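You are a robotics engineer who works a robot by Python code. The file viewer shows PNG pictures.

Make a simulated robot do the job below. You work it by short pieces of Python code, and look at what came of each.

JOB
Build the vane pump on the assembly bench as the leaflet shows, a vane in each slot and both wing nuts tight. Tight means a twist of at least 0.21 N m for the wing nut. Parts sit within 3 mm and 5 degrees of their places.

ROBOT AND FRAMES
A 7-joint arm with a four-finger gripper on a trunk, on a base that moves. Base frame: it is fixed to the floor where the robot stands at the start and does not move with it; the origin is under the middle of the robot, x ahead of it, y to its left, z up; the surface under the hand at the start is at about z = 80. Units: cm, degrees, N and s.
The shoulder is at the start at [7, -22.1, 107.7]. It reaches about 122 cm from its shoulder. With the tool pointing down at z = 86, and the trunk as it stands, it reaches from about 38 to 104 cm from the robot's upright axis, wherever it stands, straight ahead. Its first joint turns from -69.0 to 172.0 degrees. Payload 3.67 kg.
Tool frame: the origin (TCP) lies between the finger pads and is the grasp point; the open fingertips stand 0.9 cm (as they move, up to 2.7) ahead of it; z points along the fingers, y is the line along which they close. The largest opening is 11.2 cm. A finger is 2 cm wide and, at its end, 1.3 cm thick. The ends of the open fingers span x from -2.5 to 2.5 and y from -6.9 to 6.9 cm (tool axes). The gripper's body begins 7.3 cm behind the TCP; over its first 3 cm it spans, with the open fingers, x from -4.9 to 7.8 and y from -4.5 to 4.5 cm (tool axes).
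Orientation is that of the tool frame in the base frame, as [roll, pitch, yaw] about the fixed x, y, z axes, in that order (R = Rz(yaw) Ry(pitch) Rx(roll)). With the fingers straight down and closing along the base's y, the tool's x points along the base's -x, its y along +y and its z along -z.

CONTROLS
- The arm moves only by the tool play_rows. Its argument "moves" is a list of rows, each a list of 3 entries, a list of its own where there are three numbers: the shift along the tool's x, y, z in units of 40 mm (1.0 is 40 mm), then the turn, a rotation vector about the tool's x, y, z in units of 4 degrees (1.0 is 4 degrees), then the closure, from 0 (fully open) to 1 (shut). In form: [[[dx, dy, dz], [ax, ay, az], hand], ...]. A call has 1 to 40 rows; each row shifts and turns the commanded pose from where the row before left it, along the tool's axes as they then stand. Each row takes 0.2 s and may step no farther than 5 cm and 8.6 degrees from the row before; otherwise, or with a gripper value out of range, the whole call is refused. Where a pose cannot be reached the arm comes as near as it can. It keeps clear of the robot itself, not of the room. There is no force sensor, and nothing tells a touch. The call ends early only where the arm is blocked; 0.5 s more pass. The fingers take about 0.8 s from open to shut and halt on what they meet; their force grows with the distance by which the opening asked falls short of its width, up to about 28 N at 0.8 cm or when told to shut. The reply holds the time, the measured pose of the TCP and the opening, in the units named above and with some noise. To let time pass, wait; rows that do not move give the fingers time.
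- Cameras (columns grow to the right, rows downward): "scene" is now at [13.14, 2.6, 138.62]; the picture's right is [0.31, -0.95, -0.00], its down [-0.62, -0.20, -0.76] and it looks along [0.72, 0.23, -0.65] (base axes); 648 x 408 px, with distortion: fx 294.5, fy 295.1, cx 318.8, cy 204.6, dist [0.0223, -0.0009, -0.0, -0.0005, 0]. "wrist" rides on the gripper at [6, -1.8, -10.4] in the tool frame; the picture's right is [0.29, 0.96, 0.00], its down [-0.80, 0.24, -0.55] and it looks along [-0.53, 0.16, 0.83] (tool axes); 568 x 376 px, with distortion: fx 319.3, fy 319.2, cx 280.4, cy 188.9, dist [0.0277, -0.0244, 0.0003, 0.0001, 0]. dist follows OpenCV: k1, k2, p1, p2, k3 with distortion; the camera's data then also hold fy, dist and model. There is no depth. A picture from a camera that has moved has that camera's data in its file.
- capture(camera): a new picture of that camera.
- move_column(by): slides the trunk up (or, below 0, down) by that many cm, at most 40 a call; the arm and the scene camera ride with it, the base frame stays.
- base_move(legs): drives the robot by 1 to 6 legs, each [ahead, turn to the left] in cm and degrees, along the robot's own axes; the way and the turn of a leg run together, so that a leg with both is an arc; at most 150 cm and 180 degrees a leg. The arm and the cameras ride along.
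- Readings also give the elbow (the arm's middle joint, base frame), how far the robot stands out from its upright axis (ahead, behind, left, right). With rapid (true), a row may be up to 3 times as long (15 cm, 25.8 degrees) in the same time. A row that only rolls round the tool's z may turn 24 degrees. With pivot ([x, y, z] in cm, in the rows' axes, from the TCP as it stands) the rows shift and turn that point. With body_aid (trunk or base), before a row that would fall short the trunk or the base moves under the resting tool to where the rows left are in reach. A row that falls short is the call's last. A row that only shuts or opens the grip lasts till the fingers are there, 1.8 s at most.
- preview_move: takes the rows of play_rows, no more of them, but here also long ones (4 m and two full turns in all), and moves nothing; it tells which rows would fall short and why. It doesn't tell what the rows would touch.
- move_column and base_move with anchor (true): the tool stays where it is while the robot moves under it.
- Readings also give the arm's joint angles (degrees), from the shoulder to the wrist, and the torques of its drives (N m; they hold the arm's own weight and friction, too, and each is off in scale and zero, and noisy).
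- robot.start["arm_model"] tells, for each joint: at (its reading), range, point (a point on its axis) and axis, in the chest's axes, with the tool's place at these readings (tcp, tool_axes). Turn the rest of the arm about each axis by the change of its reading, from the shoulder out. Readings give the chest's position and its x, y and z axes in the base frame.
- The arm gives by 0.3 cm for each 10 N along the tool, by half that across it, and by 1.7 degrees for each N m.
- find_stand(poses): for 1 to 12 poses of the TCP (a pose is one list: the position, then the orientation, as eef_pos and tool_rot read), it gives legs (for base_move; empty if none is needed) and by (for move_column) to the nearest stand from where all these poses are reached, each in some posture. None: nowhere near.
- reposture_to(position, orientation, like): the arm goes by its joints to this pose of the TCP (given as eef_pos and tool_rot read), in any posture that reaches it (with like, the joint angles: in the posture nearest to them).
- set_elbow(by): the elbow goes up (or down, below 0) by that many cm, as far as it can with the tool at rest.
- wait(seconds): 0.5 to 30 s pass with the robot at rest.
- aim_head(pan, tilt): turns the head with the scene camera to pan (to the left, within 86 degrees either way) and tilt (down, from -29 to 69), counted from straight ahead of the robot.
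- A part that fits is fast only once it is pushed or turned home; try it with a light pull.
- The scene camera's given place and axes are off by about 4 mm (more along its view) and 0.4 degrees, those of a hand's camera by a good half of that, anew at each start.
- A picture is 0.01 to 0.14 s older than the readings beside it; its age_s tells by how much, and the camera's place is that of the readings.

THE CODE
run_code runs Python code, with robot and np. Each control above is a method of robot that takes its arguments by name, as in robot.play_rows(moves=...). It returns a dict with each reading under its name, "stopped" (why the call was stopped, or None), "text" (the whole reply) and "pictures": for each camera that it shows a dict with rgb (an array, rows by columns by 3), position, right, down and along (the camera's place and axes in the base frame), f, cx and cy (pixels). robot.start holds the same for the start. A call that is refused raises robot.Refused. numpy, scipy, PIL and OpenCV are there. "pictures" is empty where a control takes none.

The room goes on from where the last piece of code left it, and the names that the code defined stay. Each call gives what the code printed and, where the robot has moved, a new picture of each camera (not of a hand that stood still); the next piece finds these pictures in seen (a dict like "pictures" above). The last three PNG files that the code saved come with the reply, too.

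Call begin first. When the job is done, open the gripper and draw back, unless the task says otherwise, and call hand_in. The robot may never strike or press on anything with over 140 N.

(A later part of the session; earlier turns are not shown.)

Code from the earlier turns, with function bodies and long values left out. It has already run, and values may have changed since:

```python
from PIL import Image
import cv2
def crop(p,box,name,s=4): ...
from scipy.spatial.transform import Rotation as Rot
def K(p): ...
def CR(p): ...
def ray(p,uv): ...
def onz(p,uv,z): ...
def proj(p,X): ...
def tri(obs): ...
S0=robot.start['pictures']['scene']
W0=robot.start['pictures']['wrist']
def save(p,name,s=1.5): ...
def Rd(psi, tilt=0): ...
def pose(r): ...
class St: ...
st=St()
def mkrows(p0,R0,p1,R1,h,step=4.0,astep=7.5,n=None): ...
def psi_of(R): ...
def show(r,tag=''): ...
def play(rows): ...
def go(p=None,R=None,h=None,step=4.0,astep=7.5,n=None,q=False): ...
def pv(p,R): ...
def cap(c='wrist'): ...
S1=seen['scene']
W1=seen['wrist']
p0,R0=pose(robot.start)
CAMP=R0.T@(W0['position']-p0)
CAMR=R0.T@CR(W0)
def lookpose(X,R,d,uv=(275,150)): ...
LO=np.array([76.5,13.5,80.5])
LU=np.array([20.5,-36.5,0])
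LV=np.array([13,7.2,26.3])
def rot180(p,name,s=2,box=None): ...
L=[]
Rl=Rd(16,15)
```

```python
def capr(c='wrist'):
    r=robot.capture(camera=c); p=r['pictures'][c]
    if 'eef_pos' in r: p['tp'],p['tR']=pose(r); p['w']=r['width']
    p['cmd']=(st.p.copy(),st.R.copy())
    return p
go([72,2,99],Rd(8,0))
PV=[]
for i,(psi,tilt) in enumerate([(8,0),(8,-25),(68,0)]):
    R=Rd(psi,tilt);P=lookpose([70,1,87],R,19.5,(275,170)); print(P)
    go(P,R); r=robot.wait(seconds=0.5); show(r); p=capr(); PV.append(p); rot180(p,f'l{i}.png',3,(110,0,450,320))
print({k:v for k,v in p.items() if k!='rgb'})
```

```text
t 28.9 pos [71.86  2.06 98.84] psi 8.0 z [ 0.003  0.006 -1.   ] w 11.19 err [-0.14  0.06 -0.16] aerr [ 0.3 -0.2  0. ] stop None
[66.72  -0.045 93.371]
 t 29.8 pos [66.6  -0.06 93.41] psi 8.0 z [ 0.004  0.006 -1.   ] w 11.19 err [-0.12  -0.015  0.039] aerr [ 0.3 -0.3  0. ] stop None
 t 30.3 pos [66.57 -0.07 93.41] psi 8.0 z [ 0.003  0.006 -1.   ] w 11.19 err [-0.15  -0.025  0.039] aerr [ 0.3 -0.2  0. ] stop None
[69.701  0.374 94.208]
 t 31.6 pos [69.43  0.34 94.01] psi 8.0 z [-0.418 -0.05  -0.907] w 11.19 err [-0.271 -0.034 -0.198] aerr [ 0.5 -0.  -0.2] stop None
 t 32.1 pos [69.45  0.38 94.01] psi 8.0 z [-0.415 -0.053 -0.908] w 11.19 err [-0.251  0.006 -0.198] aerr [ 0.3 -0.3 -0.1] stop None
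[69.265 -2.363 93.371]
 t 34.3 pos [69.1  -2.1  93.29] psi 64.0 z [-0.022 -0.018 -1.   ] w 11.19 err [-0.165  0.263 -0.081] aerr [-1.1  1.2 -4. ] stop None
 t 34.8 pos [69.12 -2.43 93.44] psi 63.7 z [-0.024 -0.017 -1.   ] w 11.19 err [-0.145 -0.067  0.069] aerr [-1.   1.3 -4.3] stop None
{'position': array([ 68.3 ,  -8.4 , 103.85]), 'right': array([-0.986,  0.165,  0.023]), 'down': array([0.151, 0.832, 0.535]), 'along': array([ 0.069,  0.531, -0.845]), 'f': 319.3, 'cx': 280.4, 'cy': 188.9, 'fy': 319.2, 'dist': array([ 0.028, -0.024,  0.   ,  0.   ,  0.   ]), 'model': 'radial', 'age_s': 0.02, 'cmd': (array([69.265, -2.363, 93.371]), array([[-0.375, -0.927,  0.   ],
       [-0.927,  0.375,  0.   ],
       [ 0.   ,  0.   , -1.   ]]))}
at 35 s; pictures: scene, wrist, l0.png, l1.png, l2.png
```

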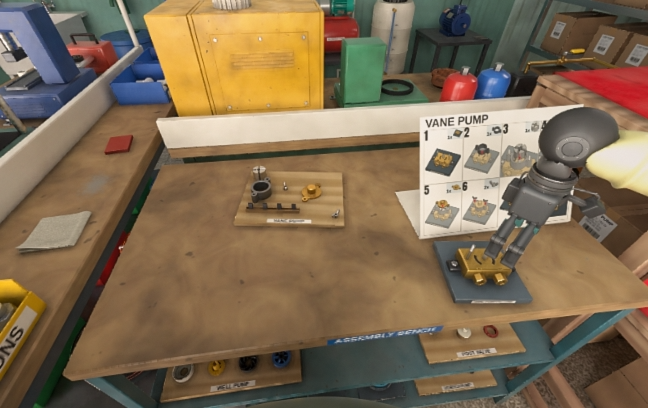

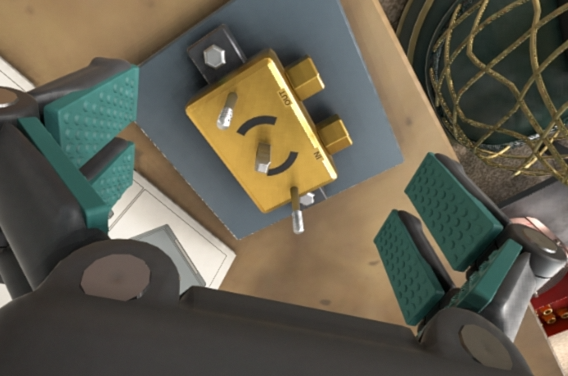

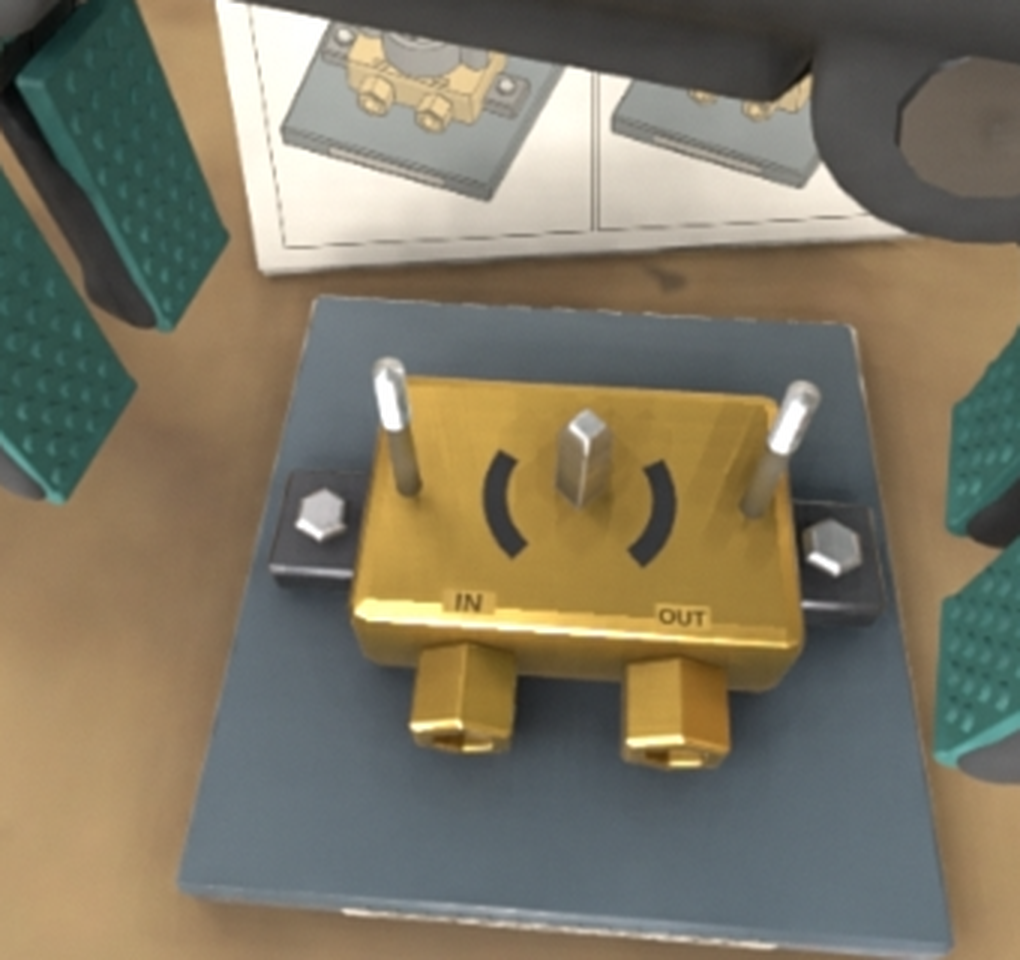

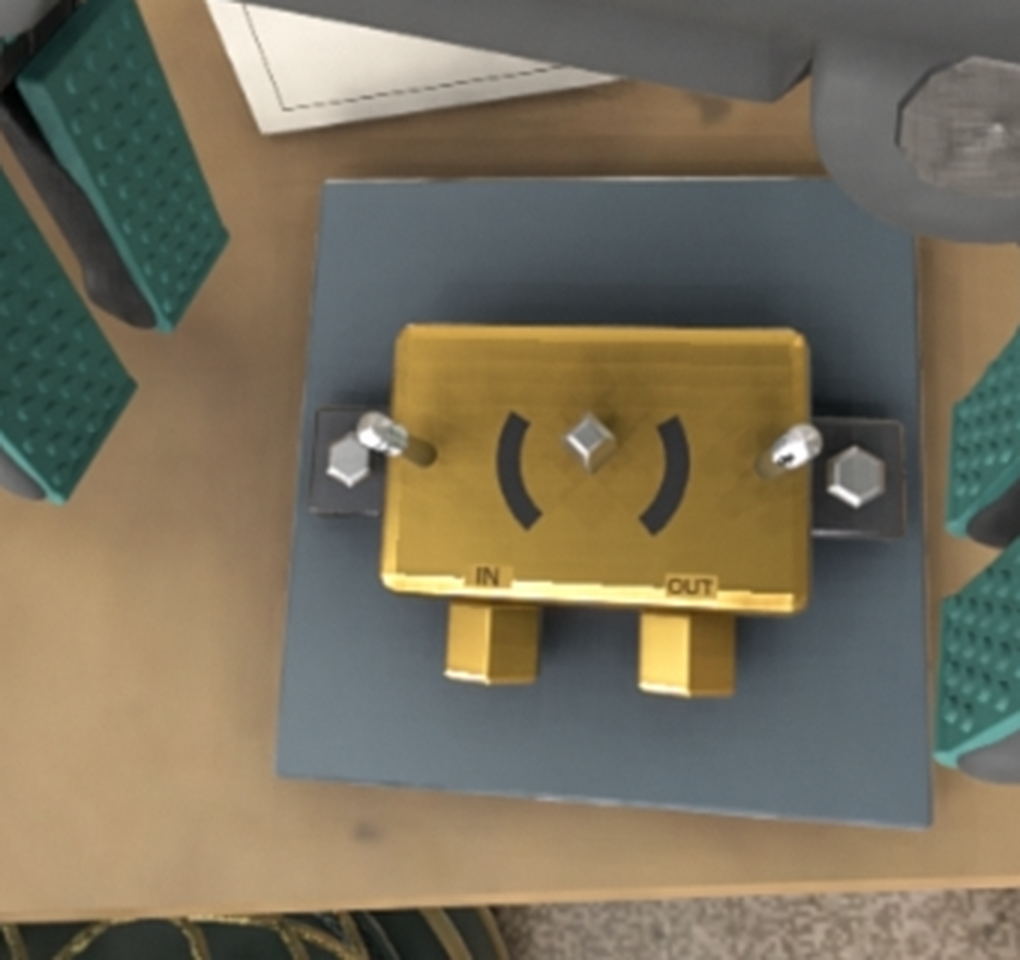

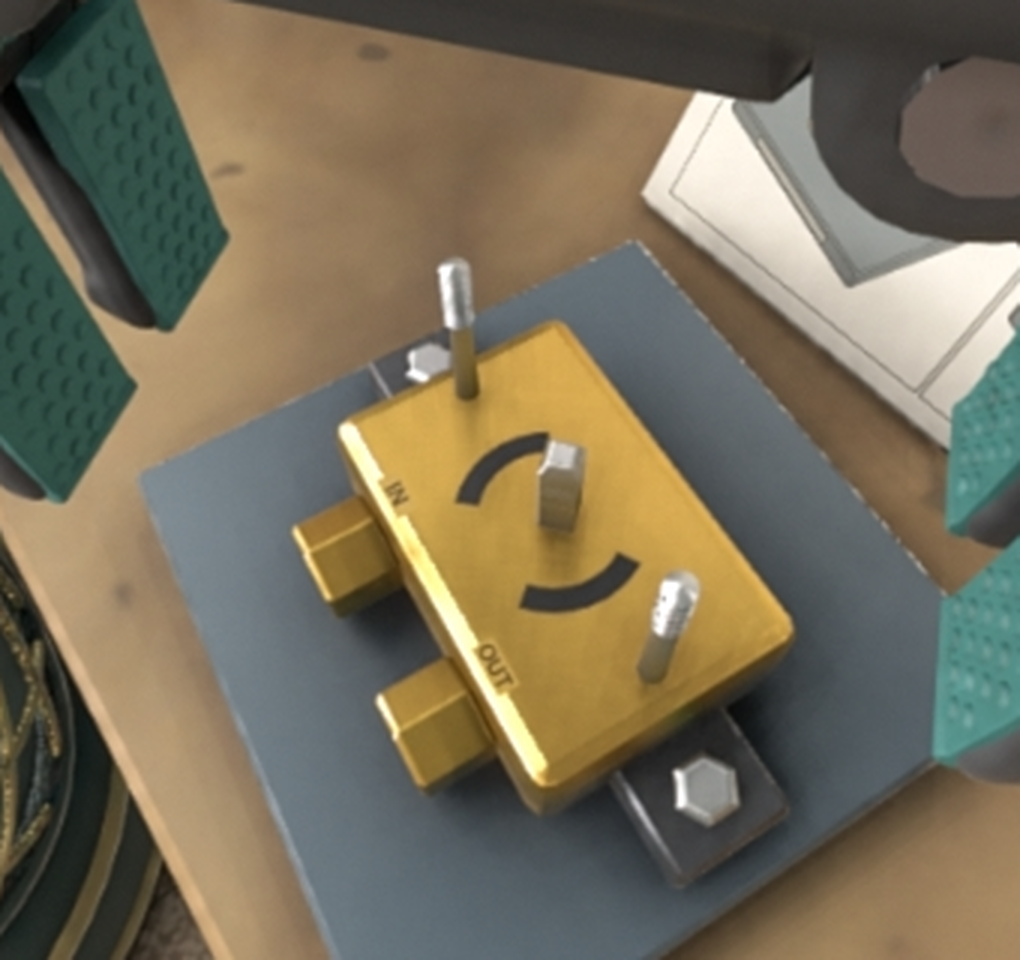

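```python
print(st.r['text'])
r=robot.wait(seconds=0.5); print(r['text'])
print(robot.capture(camera='wrist')['text'])
```

```text
t: 34.3
eef_pos: [69.1, -2.1, 93.29]
tool_rot: [179.3, -1.5, -116.0]
width: 11.19
joint angles: [121.2, 87.0, 69.1, 132.5, 99.1, 98.0, -172.6]
joint torques: [21.55, -16.2, 15.18, -1.81, 0.02, 0.25, -0.22]
elbow: [50.7, -45.64, 109.77]
out of reach, approached as far as the arm can: row 9 (row 9: joint 7 at its end (1 is at the shoulder); short by 0.2 cm and 5.0 degrees)
joints allow a turn about the tool's z of: [340.0, 0.0]
trunk travel left (down, up): [-52.5, 31.5]
robot x, y, heading: [7.38, 15.41, 25.6]
stands out: [54.8, 28.0, 30.0, 82.4]
chest position: [7.3, 15.47, 107.46]
chest axes: [[0.9023, 0.4312, -0.0003], [-0.4312, 0.9023, 0.0007], [0.0006, -0.0005, 1.0]]
head pan, tilt: [-5.0, 42.0]
t: 35.3
eef_pos: [69.13, -2.42, 93.43]
tool_rot: [179.2, -1.5, -116.3]
width: 11.19
joint angles: [121.3, 87.1, 69.1, 132.4, 99.2, 98.1, -172.6]
joint torques: [22.65, -14.64, 17.31, -1.01, -0.14, 0.38, -0.4]
elbow: [50.7, -45.64, 109.77]
trunk travel left (down, up): [-52.5, 31.5]
robot x, y, heading: [7.38, 15.41, 25.6]
stands out: [54.8, 28.0, 30.0, 82.3]
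chest position: [7.29, 15.47, 107.46]
chest axes: [[0.9023, 0.4311, -0.0002], [-0.4311, 0.9023, 0.0007], [0.0004, -0.0005, 1.0]]
head pan, tilt: [-5.0, 42.0]
taken
at 35 s; pictures: scene, wrist
```

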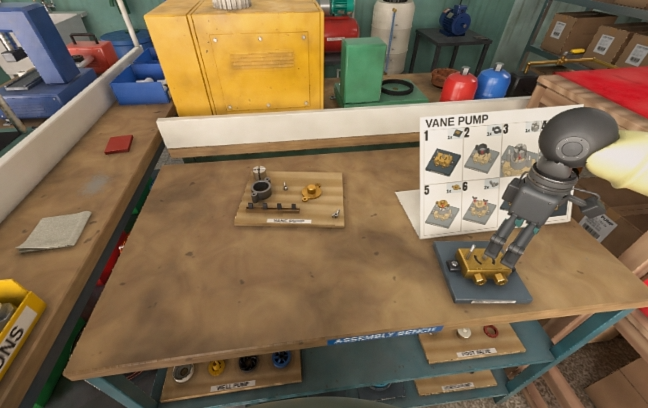

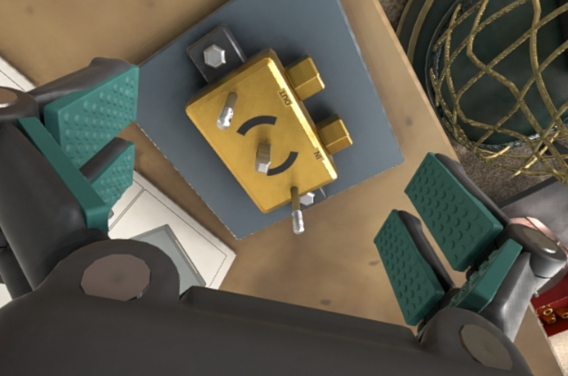

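```python
def meas(t=0.5):
    r=robot.wait(seconds=t); st.r=r; return pose(r)
def fix(tol=0.03,atol=0.15,it=3,q=False):
    for k in range(it):
        p,R=meas()
        e=np.linalg.norm(p-st.p); a=np.degrees(np.linalg.norm(Rot.from_matrix(R.T@st.R).as_rotvec()))
        if e<tol and a<atol: break
        play(mkrows(p,R,st.p,st.R,st.h))
    else: meas()
    if not q: show(st.r,'fix%d'%k)
def play(rows):
    for i in range(0,len(rows),40):
        r=robot.play_rows(moves=rows[i:i+40]); st.r=r
        if r['stopped'] or 'out of reach' in r['text']:
            print('STOPPED',r['text']); st.p,st.R=pose(r); raise RuntimeError('short')
    return r
def capr(c='wrist'):
    p=robot.capture(camera=c)['pictures'][c]
    p['tp'],p['tR']=pose(st.r); p['w']=st.r['width']
    return p
def snap(c='wrist'):
    meas(); return capr(c)
def gopsi(p,psi,tilt=0,h=None,**k):
    # move via intermediate headings so turns never take the wrong way round
    a0=st.psi; n=int(np.ceil(abs(psi-a0)/150)) or 1; p0=st.p.copy(); p=np.array(p,float)
    for i in range(1,n+1):
        r=go(p0+(p-p0)*i/n,Rd(a0+(psi-a0)*i/n,tilt),h,q=True,**k)
    st.psi=psi
    return r
st.p,st.R=pose(st.r); st.psi=64
for psi,tilt,d,uv in [(40,0,19.5,(275,170)),(-35,0,19.5,(275,170)),(-80,0,19.5,(275,170)),(-125,0,19.5,(275,170)),(-170,0,19.5,(275,170)),(-215,0,19.5,(275,170)),(-170,0,30,(275,170)),(-80,0,30,(275,100)),(8,0,30,(275,170)),(8,0,22,(330,70))]:
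    R=Rd(psi,tilt);P=lookpose([70,1,87],R,d,uv)
    gopsi(P,psi,tilt); fix(); p=capr(); PV.append(p)
def sheet(ps,name,cols=3,s=1.0,box=None):
    ims=[Image.fromarray(p['rgb'] if isinstance(p,dict) else p) for p in ps]
    if box: ims=[i.crop(box) for i in ims]
    ims=[i.resize((int(i.width*s),int(i.height*s)),Image.LANCZOS) for i in ims]
    w,h=ims[0].size; S=Image.new('RGB',(w*min(cols,len(ims)),h*int(np.ceil(len(ims)/cols))))
    for k,i in enumerate(ims): S.paste(i,((k%cols)*w,(k//cols)*h))
    S.save(name)
sheet(PV[3:],'a.png',4,1.2,(130,0,450,300))
```

```text
fix2 t 39.6 pos [67.62 -1.59 93.32] psi 39.9 z [ 0.001 -0.001 -1.   ] w 11.19 err [-0.152  0.034 -0.051] aerr [-0.1 -0.1 -0.1] stop None
fix2 t 45.7 pos [66.89  2.48 93.41] psi -35.0 z [-0.002  0.003 -1.   ] w 11.19 err [0.001 0.007 0.039] aerr [ 0.2  0.1 -0. ] stop None
fix2 t 51.0 pos [68.82  4.18 93.34] psi -80.0 z [ 0.001 -0.005 -1.   ] w 11.19 err [-0.021 -0.061 -0.031] aerr [-0.3 -0.1 -0. ] stop None
fix2 t 56.4 pos [71.58  4.21 93.22] psi -125.0 z [-0.002 -0.003 -1.   ] w 11.19 err [ 0.107  0.099 -0.151] aerr [-0.2  0.1  0. ] stop None
fix2 t 61.6 pos [73.12  1.96 93.35] psi -170.3 z [-0.005  0.001 -1.   ] w 11.19 err [-0.121 -0.199 -0.021] aerr [ 0.   0.3 -0.3] stop None
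fix2 t 66.5 pos [73.17 -0.44 93.39] psi 145.1 z [-0.001  0.001 -1.   ] w 11.19 err [0.059 0.033 0.019] aerr [0.1 0.1 0.1] stop None
fix2 t 72.2 pos [ 77.93   4.34 102.52] psi -169.9 z [-0.002  0.001 -1.   ] w 11.19 err [-0.104 -0.046  0.076] aerr [0.1 0.1 0.1] stop None
fix2 t 78.8 pos [ 69.12   3.9  104.95] psi -80.4 z [-0.001 -0.004 -1.   ] w 11.19 err [-0.091  0.059 -0.094] aerr [-0.2  0.1 -0.4] stop None
fix2 t 85.1 pos [ 61.89  -2.05 102.48] psi 8.1 z [ 0.007 -0.001 -1.   ] w 11.19 err [0.037 0.054 0.036] aerr [-0.  -0.4  0.1] stop None
fix2 t 90.1 pos [72.58 -1.28 97.97] psi 8.1 z [ 0.005  0.002 -1.   ] w 11.19 err [-0.012 -0.088  0.253] aerr [ 0.1 -0.3  0.1] stop None
at 90 s; pictures: scene, wrist, a.png
```

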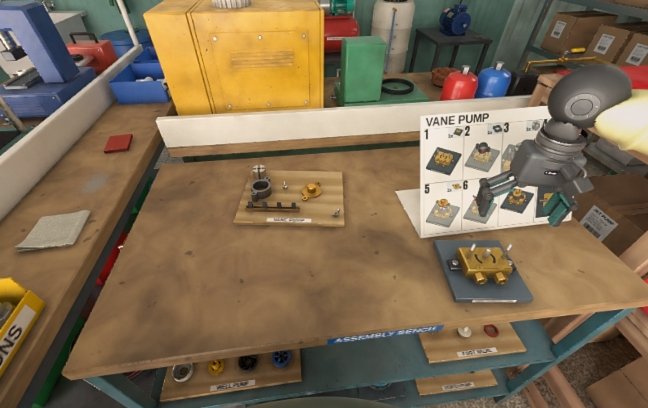

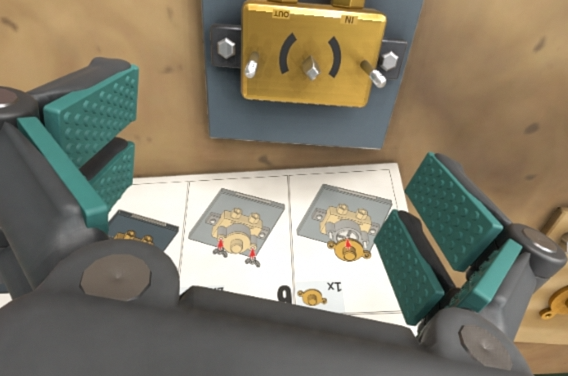

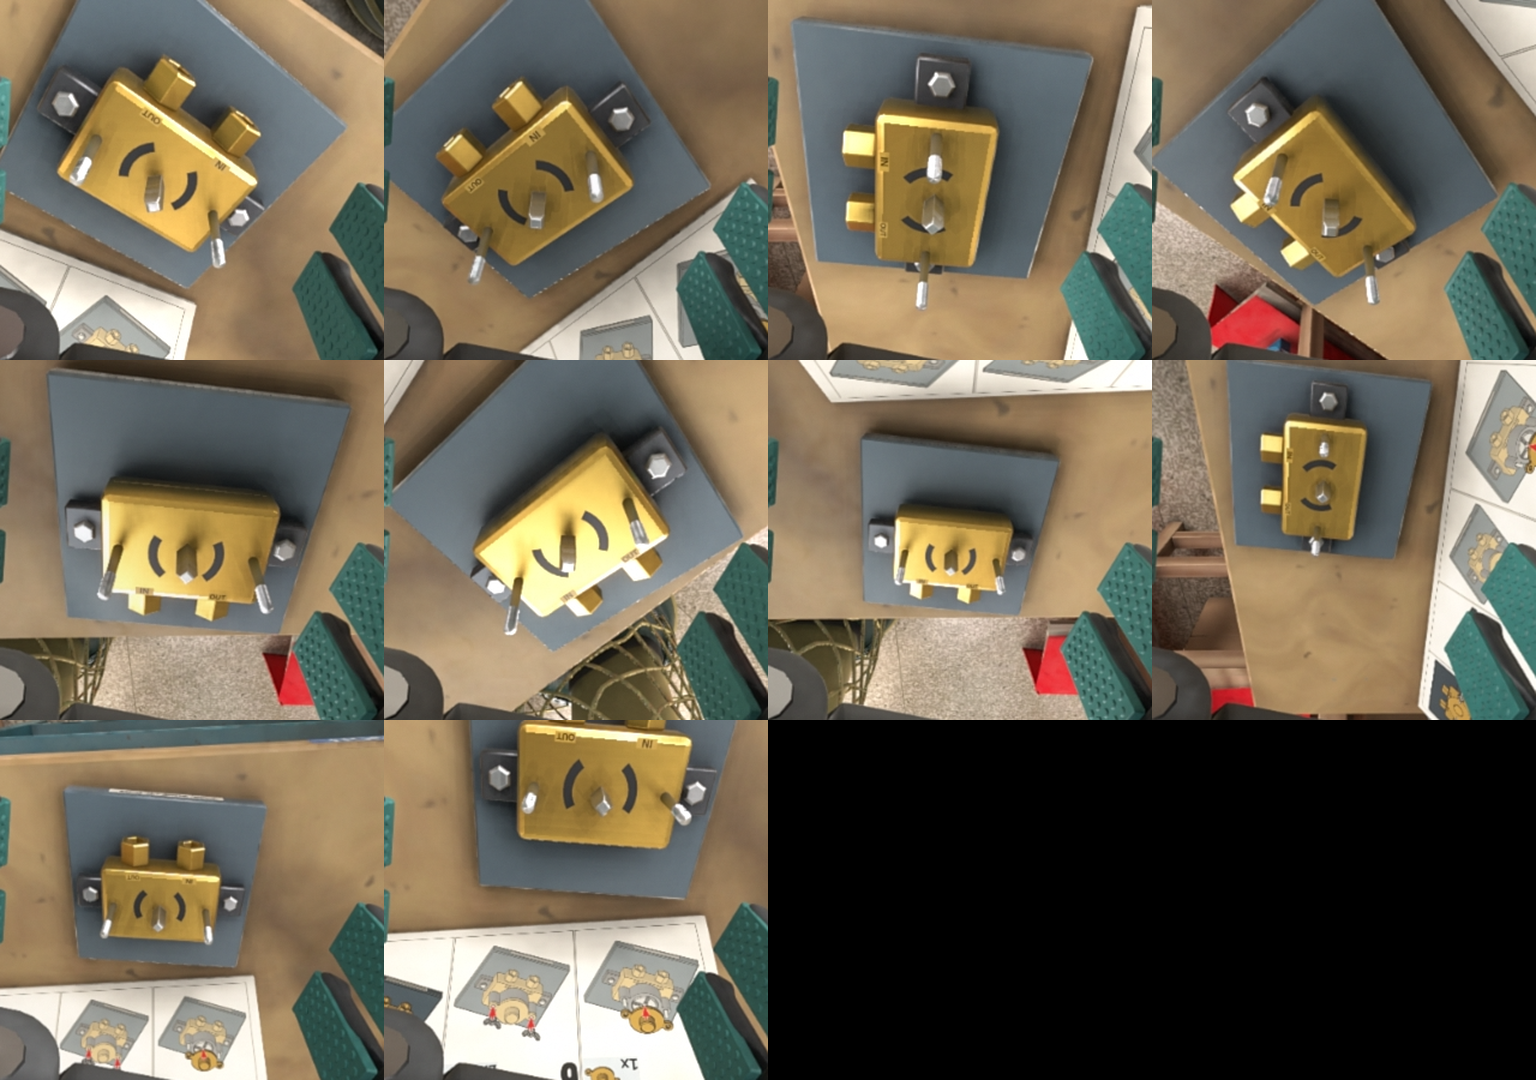

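```python
# rough points from rotated crops (3x, box 110..450 x 0..320)
def unrot(x,y,s=3,box=(110,0,450,320)): return (box[2]-x/s-0.5,box[3]-y/s-0.5)
for n,a in dict(c1=[(500,450),(511,411),(548,433)],c2=[(515,560),(526,531),(456,501)],c3=[(663,458),(677,415),(640,565)],sL=[(389,366),(370,425),(455,266)],sR=[(803,392),(808,437),(681,582)],sh=[(588,424),(588,436),(563,452)]).items():
    print(n,tri([(PV[i],unrot(*a[i])) for i in range(3)]))
def rect(p,c,z,half=6,res=0.025,ang=0):
    n=int(2*half/res); g=(np.arange(n)-(n-1)/2)*res
    U,V=np.meshgrid(g,g)   # U: right (robot's right), V: down (towards robot)
    a=np.radians(ang); f=np.array([np.cos(a),np.sin(a)]); rgt=np.array([np.sin(a),-np.cos(a)])
    X=np.stack([c[0]+U*rgt[0]-V*f[0],c[1]+U*rgt[1]-V*f[1],np.full_like(U,z)],-1)
    uv=proj2(p,X.reshape(-1,3)).reshape(n,n,2).astype(np.float32)
    return cv2.remap(p['rgb'],uv[...,0],uv[...,1],cv2.INTER_CUBIC),X
def proj2(p,X):
    c=(np.atleast_2d(X)-p['position'])@CR(p); x=c[:,0]/c[:,2];y=c[:,1]/c[:,2]; k1,k2,p1,p2,k3=p['dist']; r2=x*x+y*y
    d=1+k1*r2+k2*r2*r2
    return np.stack([p['f']*(x*d+2*p1*x*y+p2*(r2+2*x*x))+p['cx'],p['fy']*(y*d+p1*(r2+2*y*y)+2*p2*x*y)+p['cy']],-1)
proj=proj2
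print(PV[5]['position'],PV[5]['right'],PV[5]['tR'].T@(PV[5]['position']-PV[5]['tp']))
for p in PV[3:]: print(p['tR'].T@(p['position']-p['tp']), Rot.from_matrix(p['tR'].T@CR(p)@CAMR.T).as_rotvec()*57.3)
```

```text
c1 (array([70.522,  1.847, 85.447]), [array([0.4, 1.2]), array([ 0.5, -0.8]), array([-0.3, -1.1])])
c2 (array([68.266,  0.501, 85.504]), [array([1.1, 1.9]), array([ 0.2, -0.8]), array([ 0. , -1.7])])
c3 (array([71.782, -1.512, 85.491]), [array([0.5, 1. ]), array([ 0.4, -0.8]), array([-0.5, -0.9])])
sL (array([68.954,  3.275, 89.829]), [array([0.9, 1.4]), array([ 0.1, -1. ]), array([-0.5, -1.1])])
sR (array([71.505, -3.602, 89.855]), [array([0.6, 2.3]), array([ 1.7, -1.7]), array([-1. , -2.5])])
sh (array([70.378, -0.13 , 88.109]), [array([0.5, 1.8]), array([ 0.9, -0.8]), array([-0.1, -1.9])])
[ 65.97   9.87 103.74] [ 0.893  0.449 -0.001] [  6.044  -1.819 -10.432]
[  6.198  -1.927 -10.417] [-0.102 -0.156  0.022]
[  6.08   -1.846 -10.432] [-0.064 -0.096  0.022]
[  6.044  -1.819 -10.432] [-0.044 -0.136  0.07 ]
[  5.949  -1.774 -10.401] [0.003 0.075 0.009]
[  6.347  -1.917 -10.35 ] [ 0.05  -0.014  0.163]
[  6.058  -1.654 -10.331] [0.028 0.064 0.052]
[  5.969  -1.755 -10.397] [0.057 0.005 0.108]
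[  5.893  -1.855 -10.417] [-0.049 -0.028  0.036]
[  6.148  -1.85  -10.35 ] [-0.066 -0.058  0.047]
[  5.953  -1.945 -10.285] [ 0.081 -0.099  0.015]
at 90 s; pictures: none, as the robot has not moved
```

```python
def rep(tag=''):
    p=snap(); r=st.r
    Rc=CR(p)@CAMR.T
    print(tag,r['t'],p['tp'],r['tool_rot'],'cam',p['position'],'tcp from cam',p['position']-Rc@np.array([6.05,-1.83,-10.38]),np.degrees(Rot.from_matrix(Rc@st.R.T).as_rotvec()).round(2),r['joint angles'],r['chest position'])
    return p
print(st.p)
T=[]
for i in range(4): T.append(rep('rest'))
for i in range(3):
    play([[[0,0,0],[0,0,0],0]]); T.append(rep('zero'))
for i in range(5):
    go(st.p+[0.05,0,0],q=True); T.append(rep('+x'))
for i in range(5):
    go(st.p-[0.05,0,0],q=True); T.append(rep('-x'))
a=cv2.cvtColor(T[0]['rgb'],cv2.COLOR_RGB2GRAY)[0:130,220:400].astype(np.float32)
for p in T:
    b=cv2.cvtColor(p['rgb'],cv2.COLOR_RGB2GRAY)[0:130,220:400].astype(np.float32)
    w=np.eye(2,3,dtype=np.float32); cc,w=cv2.findTransformECC(a,b,w,cv2.MOTION_TRANSLATION)
    print(w[:,2], proj(p,[70,0,85.5])[0]-proj(T[0],[70,0,85.5])[0])
```

```text
[72.592 -1.192 97.717]
rest 90.6 [72.58 -1.28 97.97] [179.9, 0.3, -171.9] cam [ 66.91  -4.07 108.22] tcp from cam [72.714 -1.393 97.883] [ 0.07 -0.39  0.08] [124.6, 83.7, 70.6, 127.5, 101.8, 99.4, -118.4] [7.32, 15.39, 107.08]
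rest 91.1 [72.58 -1.28 97.97] [179.9, 0.3, -171.9] cam [ 66.91  -4.07 108.22] tcp from cam [72.714 -1.393 97.883] [ 0.07 -0.39  0.08] [124.6, 83.7, 70.6, 127.5, 101.8, 99.4, -118.4] [7.32, 15.39, 107.08]
rest 91.6 [72.58 -1.28 97.97] [179.9, 0.3, -171.9] cam [ 66.91  -4.07 108.22] tcp from cam [72.714 -1.393 97.883] [ 0.08 -0.39  0.08] [124.6, 83.7, 70.6, 127.5, 101.8, 99.4, -118.4] [7.32, 15.39, 107.08]
rest 92.1 [72.58 -1.28 97.97] [179.9, 0.3, -171.9] cam [ 66.91  -4.07 108.22] tcp from cam [72.714 -1.393 97.882] [ 0.08 -0.39  0.08] [124.6, 83.7, 70.6, 127.5, 101.8, 99.4, -118.4] [7.32, 15.39, 107.08]
zero 92.9 [72.58 -1.28 97.97] [179.9, 0.3, -171.9] cam [ 66.91  -4.07 108.22] tcp from cam [72.714 -1.393 97.883] [ 0.07 -0.39  0.08] [124.6, 83.7, 70.6, 127.5, 101.8, 99.4, -118.4] [7.32, 15.39, 107.08]
zero 93.7 [72.58 -1.28 97.97] [179.9, 0.3, -171.9] cam [ 66.91  -4.07 108.22] tcp from cam [72.714 -1.393 97.883] [ 0.08 -0.39  0.08] [124.6, 83.7, 70.6, 127.5, 101.8, 99.4, -118.4] [7.32, 15.39, 107.08]
zero 94.5 [72.58 -1.28 97.97] [179.9, 0.3, -171.9] cam [ 66.91  -4.07 108.22] tcp from cam [72.714 -1.393 97.883] [ 0.07 -0.39  0.08] [124.6, 83.7, 70.6, 127.5, 101.8, 99.4, -118.4] [7.32, 15.39, 107.08]
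+x 95.4 [72.84 -1.22 97.97] [179.9, 0.3, -171.9] cam [ 66.89  -3.88 108.23] tcp from cam [72.677 -1.198 97.886] [ 0.15 -0.28  0.01] [124.6, 83.6, 70.5, 127.3, 101.9, 99.4, -118.4] [7.32, 15.39, 107.08]
+x 96.4 [72.73 -1.24 98.07] [179.9, 0.3, -171.9] cam [ 66.85  -4.01 108.25] tcp from cam [72.648 -1.335 97.91 ] [ 0.14 -0.33 -0.04] [124.7, 83.6, 70.6, 127.3, 101.9, 99.5, -118.5] [7.32, 15.39, 107.08]
+x 97.6 [72.84 -1.33 97.87] [179.9, 0.3, -171.9] cam [ 66.98  -4.02 108.23] tcp from cam [72.776 -1.361 97.884] [ 0.03 -0.32 -0.01] [124.6, 83.5, 70.5, 127.2, 101.8, 99.4, -118.6] [7.32, 15.39, 107.08]
+x 98.3 [72.84 -1.33 97.88] [179.9, 0.3, -171.9] cam [ 66.98  -4.02 108.23] tcp from cam [72.776 -1.362 97.885] [ 0.03 -0.33 -0.02] [124.6, 83.5, 70.5, 127.2, 101.8, 99.4, -118.6] [7.32, 15.39, 107.08]
+x 99.3 [72.88 -1.26 97.9 ] [179.9, 0.3, -171.9] cam [ 67.04  -4.1  108.39] tcp from cam [72.821 -1.441 98.036] [ 0.   -0.26  0.04] [124.6, 83.6, 70.5, 127.1, 101.8, 99.4, -118.7] [7.32, 15.39, 107.08]
-x 100.1 [72.88 -1.26 97.9 ] [179.9, 0.3, -171.9] cam [ 67.04  -4.1  108.39] tcp from cam [72.821 -1.443 98.036] [-0.01 -0.26  0.04] [124.6, 83.6, 70.5, 127.1, 101.8, 99.4, -118.7] [7.32, 15.39, 107.08]
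-x 100.9 [72.88 -1.26 97.9 ] [179.9, 0.3, -171.9] cam [ 67.04  -4.1  108.39] tcp from cam [72.821 -1.443 98.036] [-0.01 -0.26  0.04] [124.6, 83.6, 70.5, 127.1, 101.8, 99.4, -118.7] [7.32, 15.39, 107.08]
-x 101.8 [72.84 -1.24 97.95] [179.9, 0.3, -171.9] cam [ 66.94  -4.01 108.19] tcp from cam [72.743 -1.339 97.851] [ 0.06 -0.38  0.05] [124.6, 83.5, 70.5, 127.3, 101.8, 99.4, -118.5] [7.32, 15.4, 107.08]
-x 102.8 [72.62 -1.37 97.87] [179.9, 0.3, -171.9] cam [ 66.86  -4.04 108.18] tcp from cam [72.666 -1.357 97.846] [ 0.12 -0.4   0.06] [124.6, 83.7, 70.5, 127.4, 101.8, 99.4, -118.5] [7.32, 15.39, 107.08]
-x 103.6 [72.62 -1.37 97.88] [179.9, 0.3, -171.9] cam [ 66.86  -4.04 108.18] tcp from cam [72.666 -1.358 97.846] [ 0.11 -0.4   0.06] [124.6, 83.7, 70.5, 127.4, 101.8, 99.4, -118.5] [7.32, 15.39, 107.08]
[-0. -0.] [0. 0.]
[ 0.003 -0.01 ] [0. 0.]
[0.007 0.007] [-0.034 -0.006]
[-0.    -0.002] [-0.038  0.008]
[-0.004  0.009] [0. 0.]
[-0.     0.011] [-0.034 -0.006]
[0.004 0.001] [0. 0.]
[-0.364 -2.165] [-3.259 -0.628]
[ 0.685 -2.55 ] [-1.612  0.471]
[ 1.51  -3.652] [-0.006 -0.937]
[ 1.505 -3.894] [-0.002 -0.96 ]
[ 2.505 -4.29 ] [ 1.168 -1.247]
[ 2.498 -4.287] [ 1.203 -1.243]
[ 2.471 -4.329] [ 1.203 -1.243]
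[ 0.263 -2.994] [-0.438 -0.661]
[ 1.282 -1.55 ] [-0.863  0.448]
[ 1.257 -1.51 ] [-0.833  0.451]
at 104 s; pictures: scene, wrist
```

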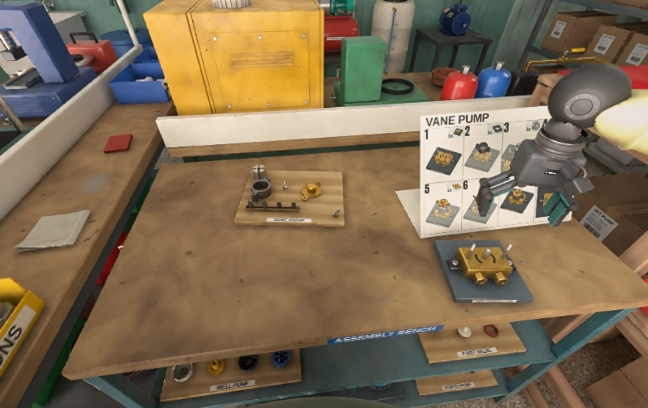

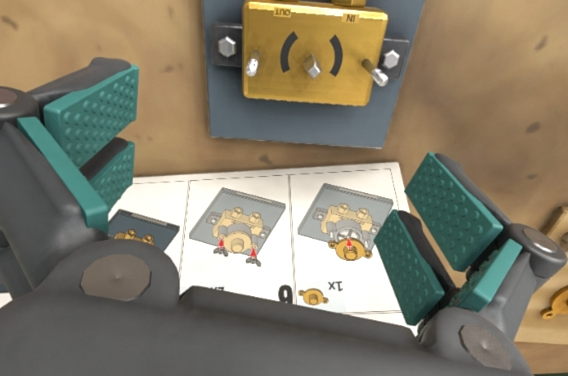

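```python
ANG=20.3
RS=[rect(p,(70.2,-0.15),85.5,half=6,res=0.035,ang=ANG)[0] for p in PV]
sheet(RS[:12],'a.png',4,1)
Image.fromarray(rect(PV[1],(70.2,-0.15),85.5,half=5,res=0.01,ang=ANG)[0]).save('b.png')
```

```text
at 104 s; pictures: a.png, b.png
```

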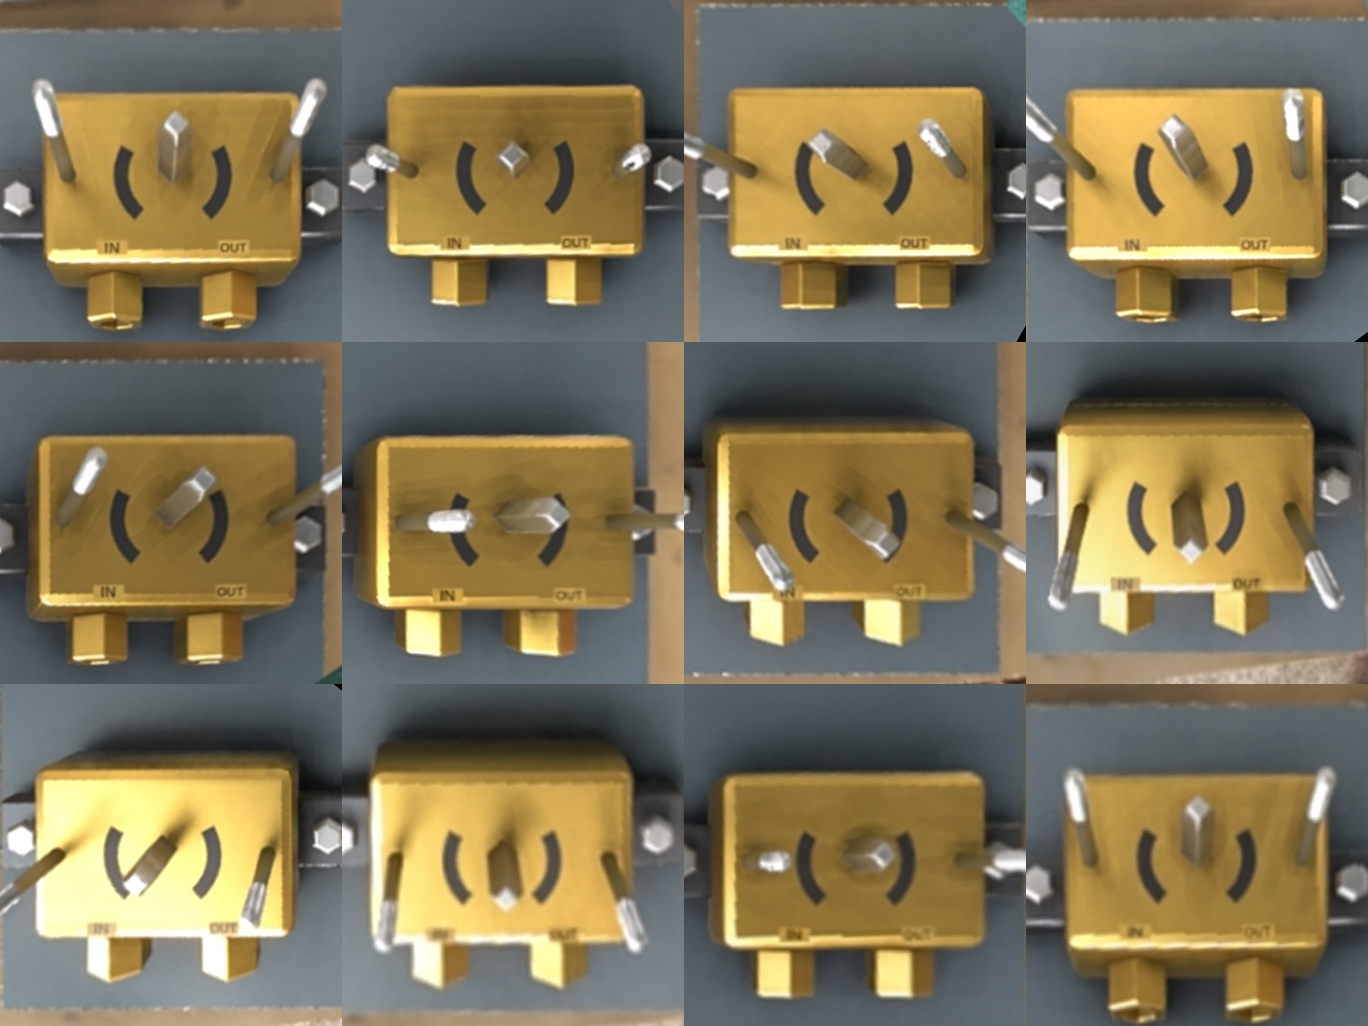

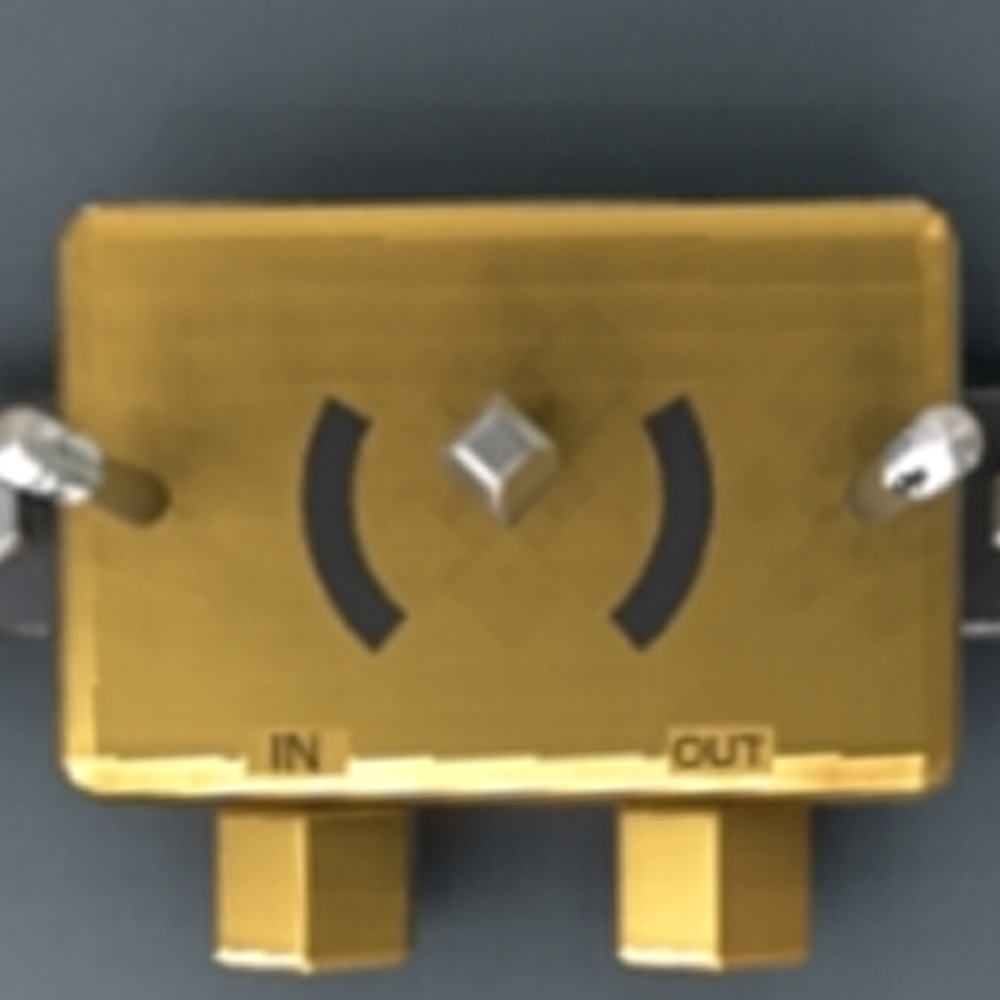

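```python
from scipy.optimize import least_squares
from scipy.ndimage import map_coordinates, gaussian_filter
PV=[p for p in PV]
def toolpose(p):
    # fused TCP pose from the camera's and the TCP's readings
    Rc=CR(p); U,_,Vt=np.linalg.svd(Rc); Rc=U@Vt
    R1=Rc@CAMR0.T; t1=p['position']-R1@CAMP0
    if 'tp' in p:
        R=Rot.from_matrix([R1,p['tR']]).mean(weights=[1,1.5]).as_matrix(); t1=p['position']-R@CAMP0
        return (t1*0.55+p['tp']*0.45),R
    return t1,R1
al=[p for p in PV[3:]]+T[7:]
CAMP0=np.mean([p['tR'].T@(p['position']-p['tp']) for p in al],0)
CAMR0=Rot.from_matrix([p['tR'].T@CR(p) for p in al]).mean().as_matrix(); print(CAMP0,CAMR0)
HE=np.zeros(6)
def cam(p,he=None,dt=(0,0,0),dr=(0,0,0)):
    he=HE if he is None else he
    if 'fp' not in p: p['fp'],p['fR']=toolpose(p)
    t=p['fp']+np.array(dt); R=Rot.from_rotvec(np.radians(dr)).as_matrix()@p['fR']
    Rc=R@Rot.from_rotvec(np.radians(he[3:])).as_matrix()@CAMR0
    q=dict(p); q['position']=t+R@(CAMP0+he[:3]); q['right'],q['down'],q['along']=Rc.T; q['T']=(t,R)
    return q
def pframe(c,ang):
    a=np.radians(ang); return np.array(c,float),np.array([[np.cos(a),np.sin(a),0],[-np.sin(a),np.cos(a),0],[0,0,1]])  # rows: forward,left,up
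def arcs(ri,ro,a1,a2):
    # local (fwd,left,up) points and normals that point dark->bright
    P=[];N=[]
    for s in (1,-1):
        for a in np.radians(np.linspace(a2+4,a1-4,16)):
            e=np.array([np.sin(a),s*np.cos(a),0]); P+=[e*ro,e*ri]; N+=[e,-e]
        for a,sg in ((a1,1),(a2,-1)):
            a=np.radians(a); e=np.array([np.sin(a),s*np.cos(a),0]); t=np.array([np.cos(a),-s*np.sin(a),0])*sg
            for f in (.3,.43,.57,.7): P.append(e*(ri+(ro-ri)*f)); N.append(t)
    return np.array(P),np.array(N)
def search(img,uv,n,w=4,pol=1,minG=4):
    s=np.arange(-w-1,w+1.01,0.25); pts=uv[:,None,:]+s[None,:,None]*n[:,None,:]
    v=map_coordinates(img,[pts[...,1],pts[...,0]],order=3,mode='nearest')
    g=(v[:,4:]-v[:,:-4]); s2=s[2:-2]; g=g*pol if pol else np.abs(g)
    i=np.clip(g[:,1:-1].argmax(1)+1,1,g.shape[1]-2); k=np.arange(len(i)); a,b,c=g[k,i-1],g[k,i],g[k,i+1]
    d=np.clip(0.5*(a-c)/(a-2*b+c-1e-9),-1,1); off=s2[i]+d*0.25
    ok=(b>minG)&(b>=a)&(b>=c)&(uv[:,0]>2)&(uv[:,0]<img.shape[1]-3)&(uv[:,1]>2)&(uv[:,1]<img.shape[0]-3)
    return uv+off[:,None]*n,ok,b
def imgn(q,X,N,Tn=None):
    uv=proj(q,X); 
    if Tn is None: Tn=np.cross(N,[0,0,1.])
    t=proj(q,X+1e-3*Tn)-uv; t/=np.linalg.norm(t,axis=1)[:,None]; n=np.stack([-t[:,1],t[:,0]],1)
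    sg=np.sign(((proj(q,X+1e-3*N)-uv)*n).sum(1)); return uv,n*sg[:,None]
def yel(p):
    a=p['rgb'].astype(float); return gaussian_filter(a[...,0]*0.6+a[...,1]*0.4,0.5)
nv=len(PV)
x=np.r_[70.2,-0.2,85.5,20.5,1.56,2.06,30,-50,np.zeros(6),np.zeros(6*nv)]
def mdl(x):
    c,B=pframe(x[:3],x[3]); P,N=arcs(*x[4:8]); return c+P@B,N@B
for it,w in enumerate([5,4,2.5,1.5,1.5]):
    X,N=mdl(x);O=[]
    for i,p in enumerate(PV):
        q=cam(p,x[8:14],x[14+6*i:17+6*i],x[17+6*i:20+6*i]); uv,n=imgn(q,X,N); e,ok,b=search(yel(p),uv,n,w,1,14); O.append((e,n,ok))
    def res(x):
        X,N=mdl(x);r=[]
        for i,p in enumerate(PV):
            q=cam(p,x[8:14],x[14+6*i:17+6*i],x[17+6*i:20+6*i]); e,n,ok=O[i]; d=((proj(q,X)-e)*n).sum(1)[ok]/0.3
            r.append(np.sign(d)*np.sqrt(np.log1p(d*d)))
        v=x[14:].reshape(-1,6)
        return np.concatenate(r+[x[8:11]/0.25,x[11:14]/0.25,(v[:,:3]/0.05).ravel(),(v[:,3:]/0.04).ravel()])
    s=least_squares(res,x,max_nfev=15); x=s.x; print(s.cost,x[:14])
print(x[14:].reshape(-1,6)); print(np.sqrt(np.diag(np.linalg.inv(s.jac.T@s.jac)))[:14])
XC=x.copy()
```

```text
[  6.093  -1.854 -10.382] [[ 0.287 -0.798 -0.53 ]
 [ 0.958  0.239  0.159]
 [ 0.    -0.554  0.833]]
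110.16234420067543 [ 70.063  -0.043  85.054  20.633   1.602   2.125  29.534 -49.658   0.339   0.079  -0.171  -0.045  -0.002  -0.096]
84.09512971000018 [ 70.052  -0.033  85.004  20.601   1.61    2.131  29.526 -49.622   0.311   0.114  -0.148   0.02    0.105  -0.072]
65.74817254654381 [ 70.051  -0.033  85.004  20.596   1.61    2.132  29.534 -49.621   0.314   0.113  -0.148   0.018   0.101  -0.072]
57.5737914295412 [ 70.051  -0.033  85.004  20.595   1.61    2.132  29.533 -49.622   0.315   0.112  -0.149   0.017   0.099  -0.072]
57.578353293532956 [ 70.051  -0.033  85.004  20.595   1.61    2.132  29.533 -49.622   0.315   0.112  -0.149   0.017   0.099  -0.072]
[[-0.013  0.056  0.012  0.003 -0.     0.005]
 [ 0.011  0.037  0.016  0.004 -0.001  0.001]
 [ 0.036  0.024  0.037  0.005 -0.003 -0.001]
 [ 0.05  -0.081 -0.036 -0.008 -0.002 -0.009]
 [ 0.017 -0.011 -0.019 -0.    -0.     0.001]
 [ 0.064 -0.016 -0.004 -0.    -0.005  0.003]
 [-0.042  0.027 -0.011  0.005  0.003  0.002]
 [-0.023  0.021  0.032  0.002  0.004 -0.001]
 [ 0.002 -0.041 -0.018 -0.006 -0.    -0.   ]
 [ 0.034 -0.009  0.005 -0.003 -0.005  0.002]
 [-0.047 -0.041  0.02  -0.011  0.01  -0.001]
 [-0.005  0.001  0.003  0.001 -0.001 -0.001]
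 [-0.084  0.033 -0.035  0.004  0.012 -0.002]]
[0.016 0.015 0.119 0.207 0.006 0.008 0.094 0.084 0.056 0.052 0.124 0.107 0.103 0.196]
at 104 s; pictures: none, as the robot has not moved
```

```python
HE=XC[8:14].copy()
ERR=[]
def snap(c='wrist'):
    meas(); p=capr(c)
    if c=='wrist':
        p=cam(p); p['cmd']=(st.p.copy(),st.R.copy()); ERR.append(np.r_[p['T'][0]-st.p,np.degrees(Rot.from_matrix(p['T'][1]@st.R.T).as_rotvec())])
    return p
_cam=cam
gopsi([72,20,102],5)
TV=[]
for X,psi,tilt,d in [([80,52,83],5,0,24),([80,52,83],5,-25,24),([80,52,83],-60,0,24),([80,52,83],-130,0,24)]:
    R=Rd(psi,tilt);P=lookpose(X,R,d,(275,150)); gopsi(P,psi,tilt); p=snap(); TV.append(p); print(P,ERR[-1],st.r['joint angles'])
for i in range(3): rot180(TV[i],f'l{i}.png',3,(110,0,450,320))
```

```text
[75.759 50.84  93.969] [ 0.296 -0.007  0.226 -0.051 -0.227 -0.139] [107.9, 23.3, 75.2, 92.0, 106.0, 82.3, -93.9]
[80.781 51.279 94.769] [ 0.217 -0.168  0.172  0.048 -0.043  0.042] [100.7, 20.0, 80.1, 69.8, 124.9, 96.5, -109.8]
[77.156 55.353 93.969] [ 0.207 -0.175  0.102  0.105 -0.258 -0.118] [112.9, 16.4, 66.3, 84.8, 113.7, 76.4, -33.4]
[82.178 55.819 93.969] [ 0.299 -0.081  0.07   0.086  0.028 -0.151] [115.8, 12.9, 58.0, 76.8, 121.7, 73.3, 27.7]
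at 116 s; pictures: scene, wrist, l0.png, l1.png, l2.png
```

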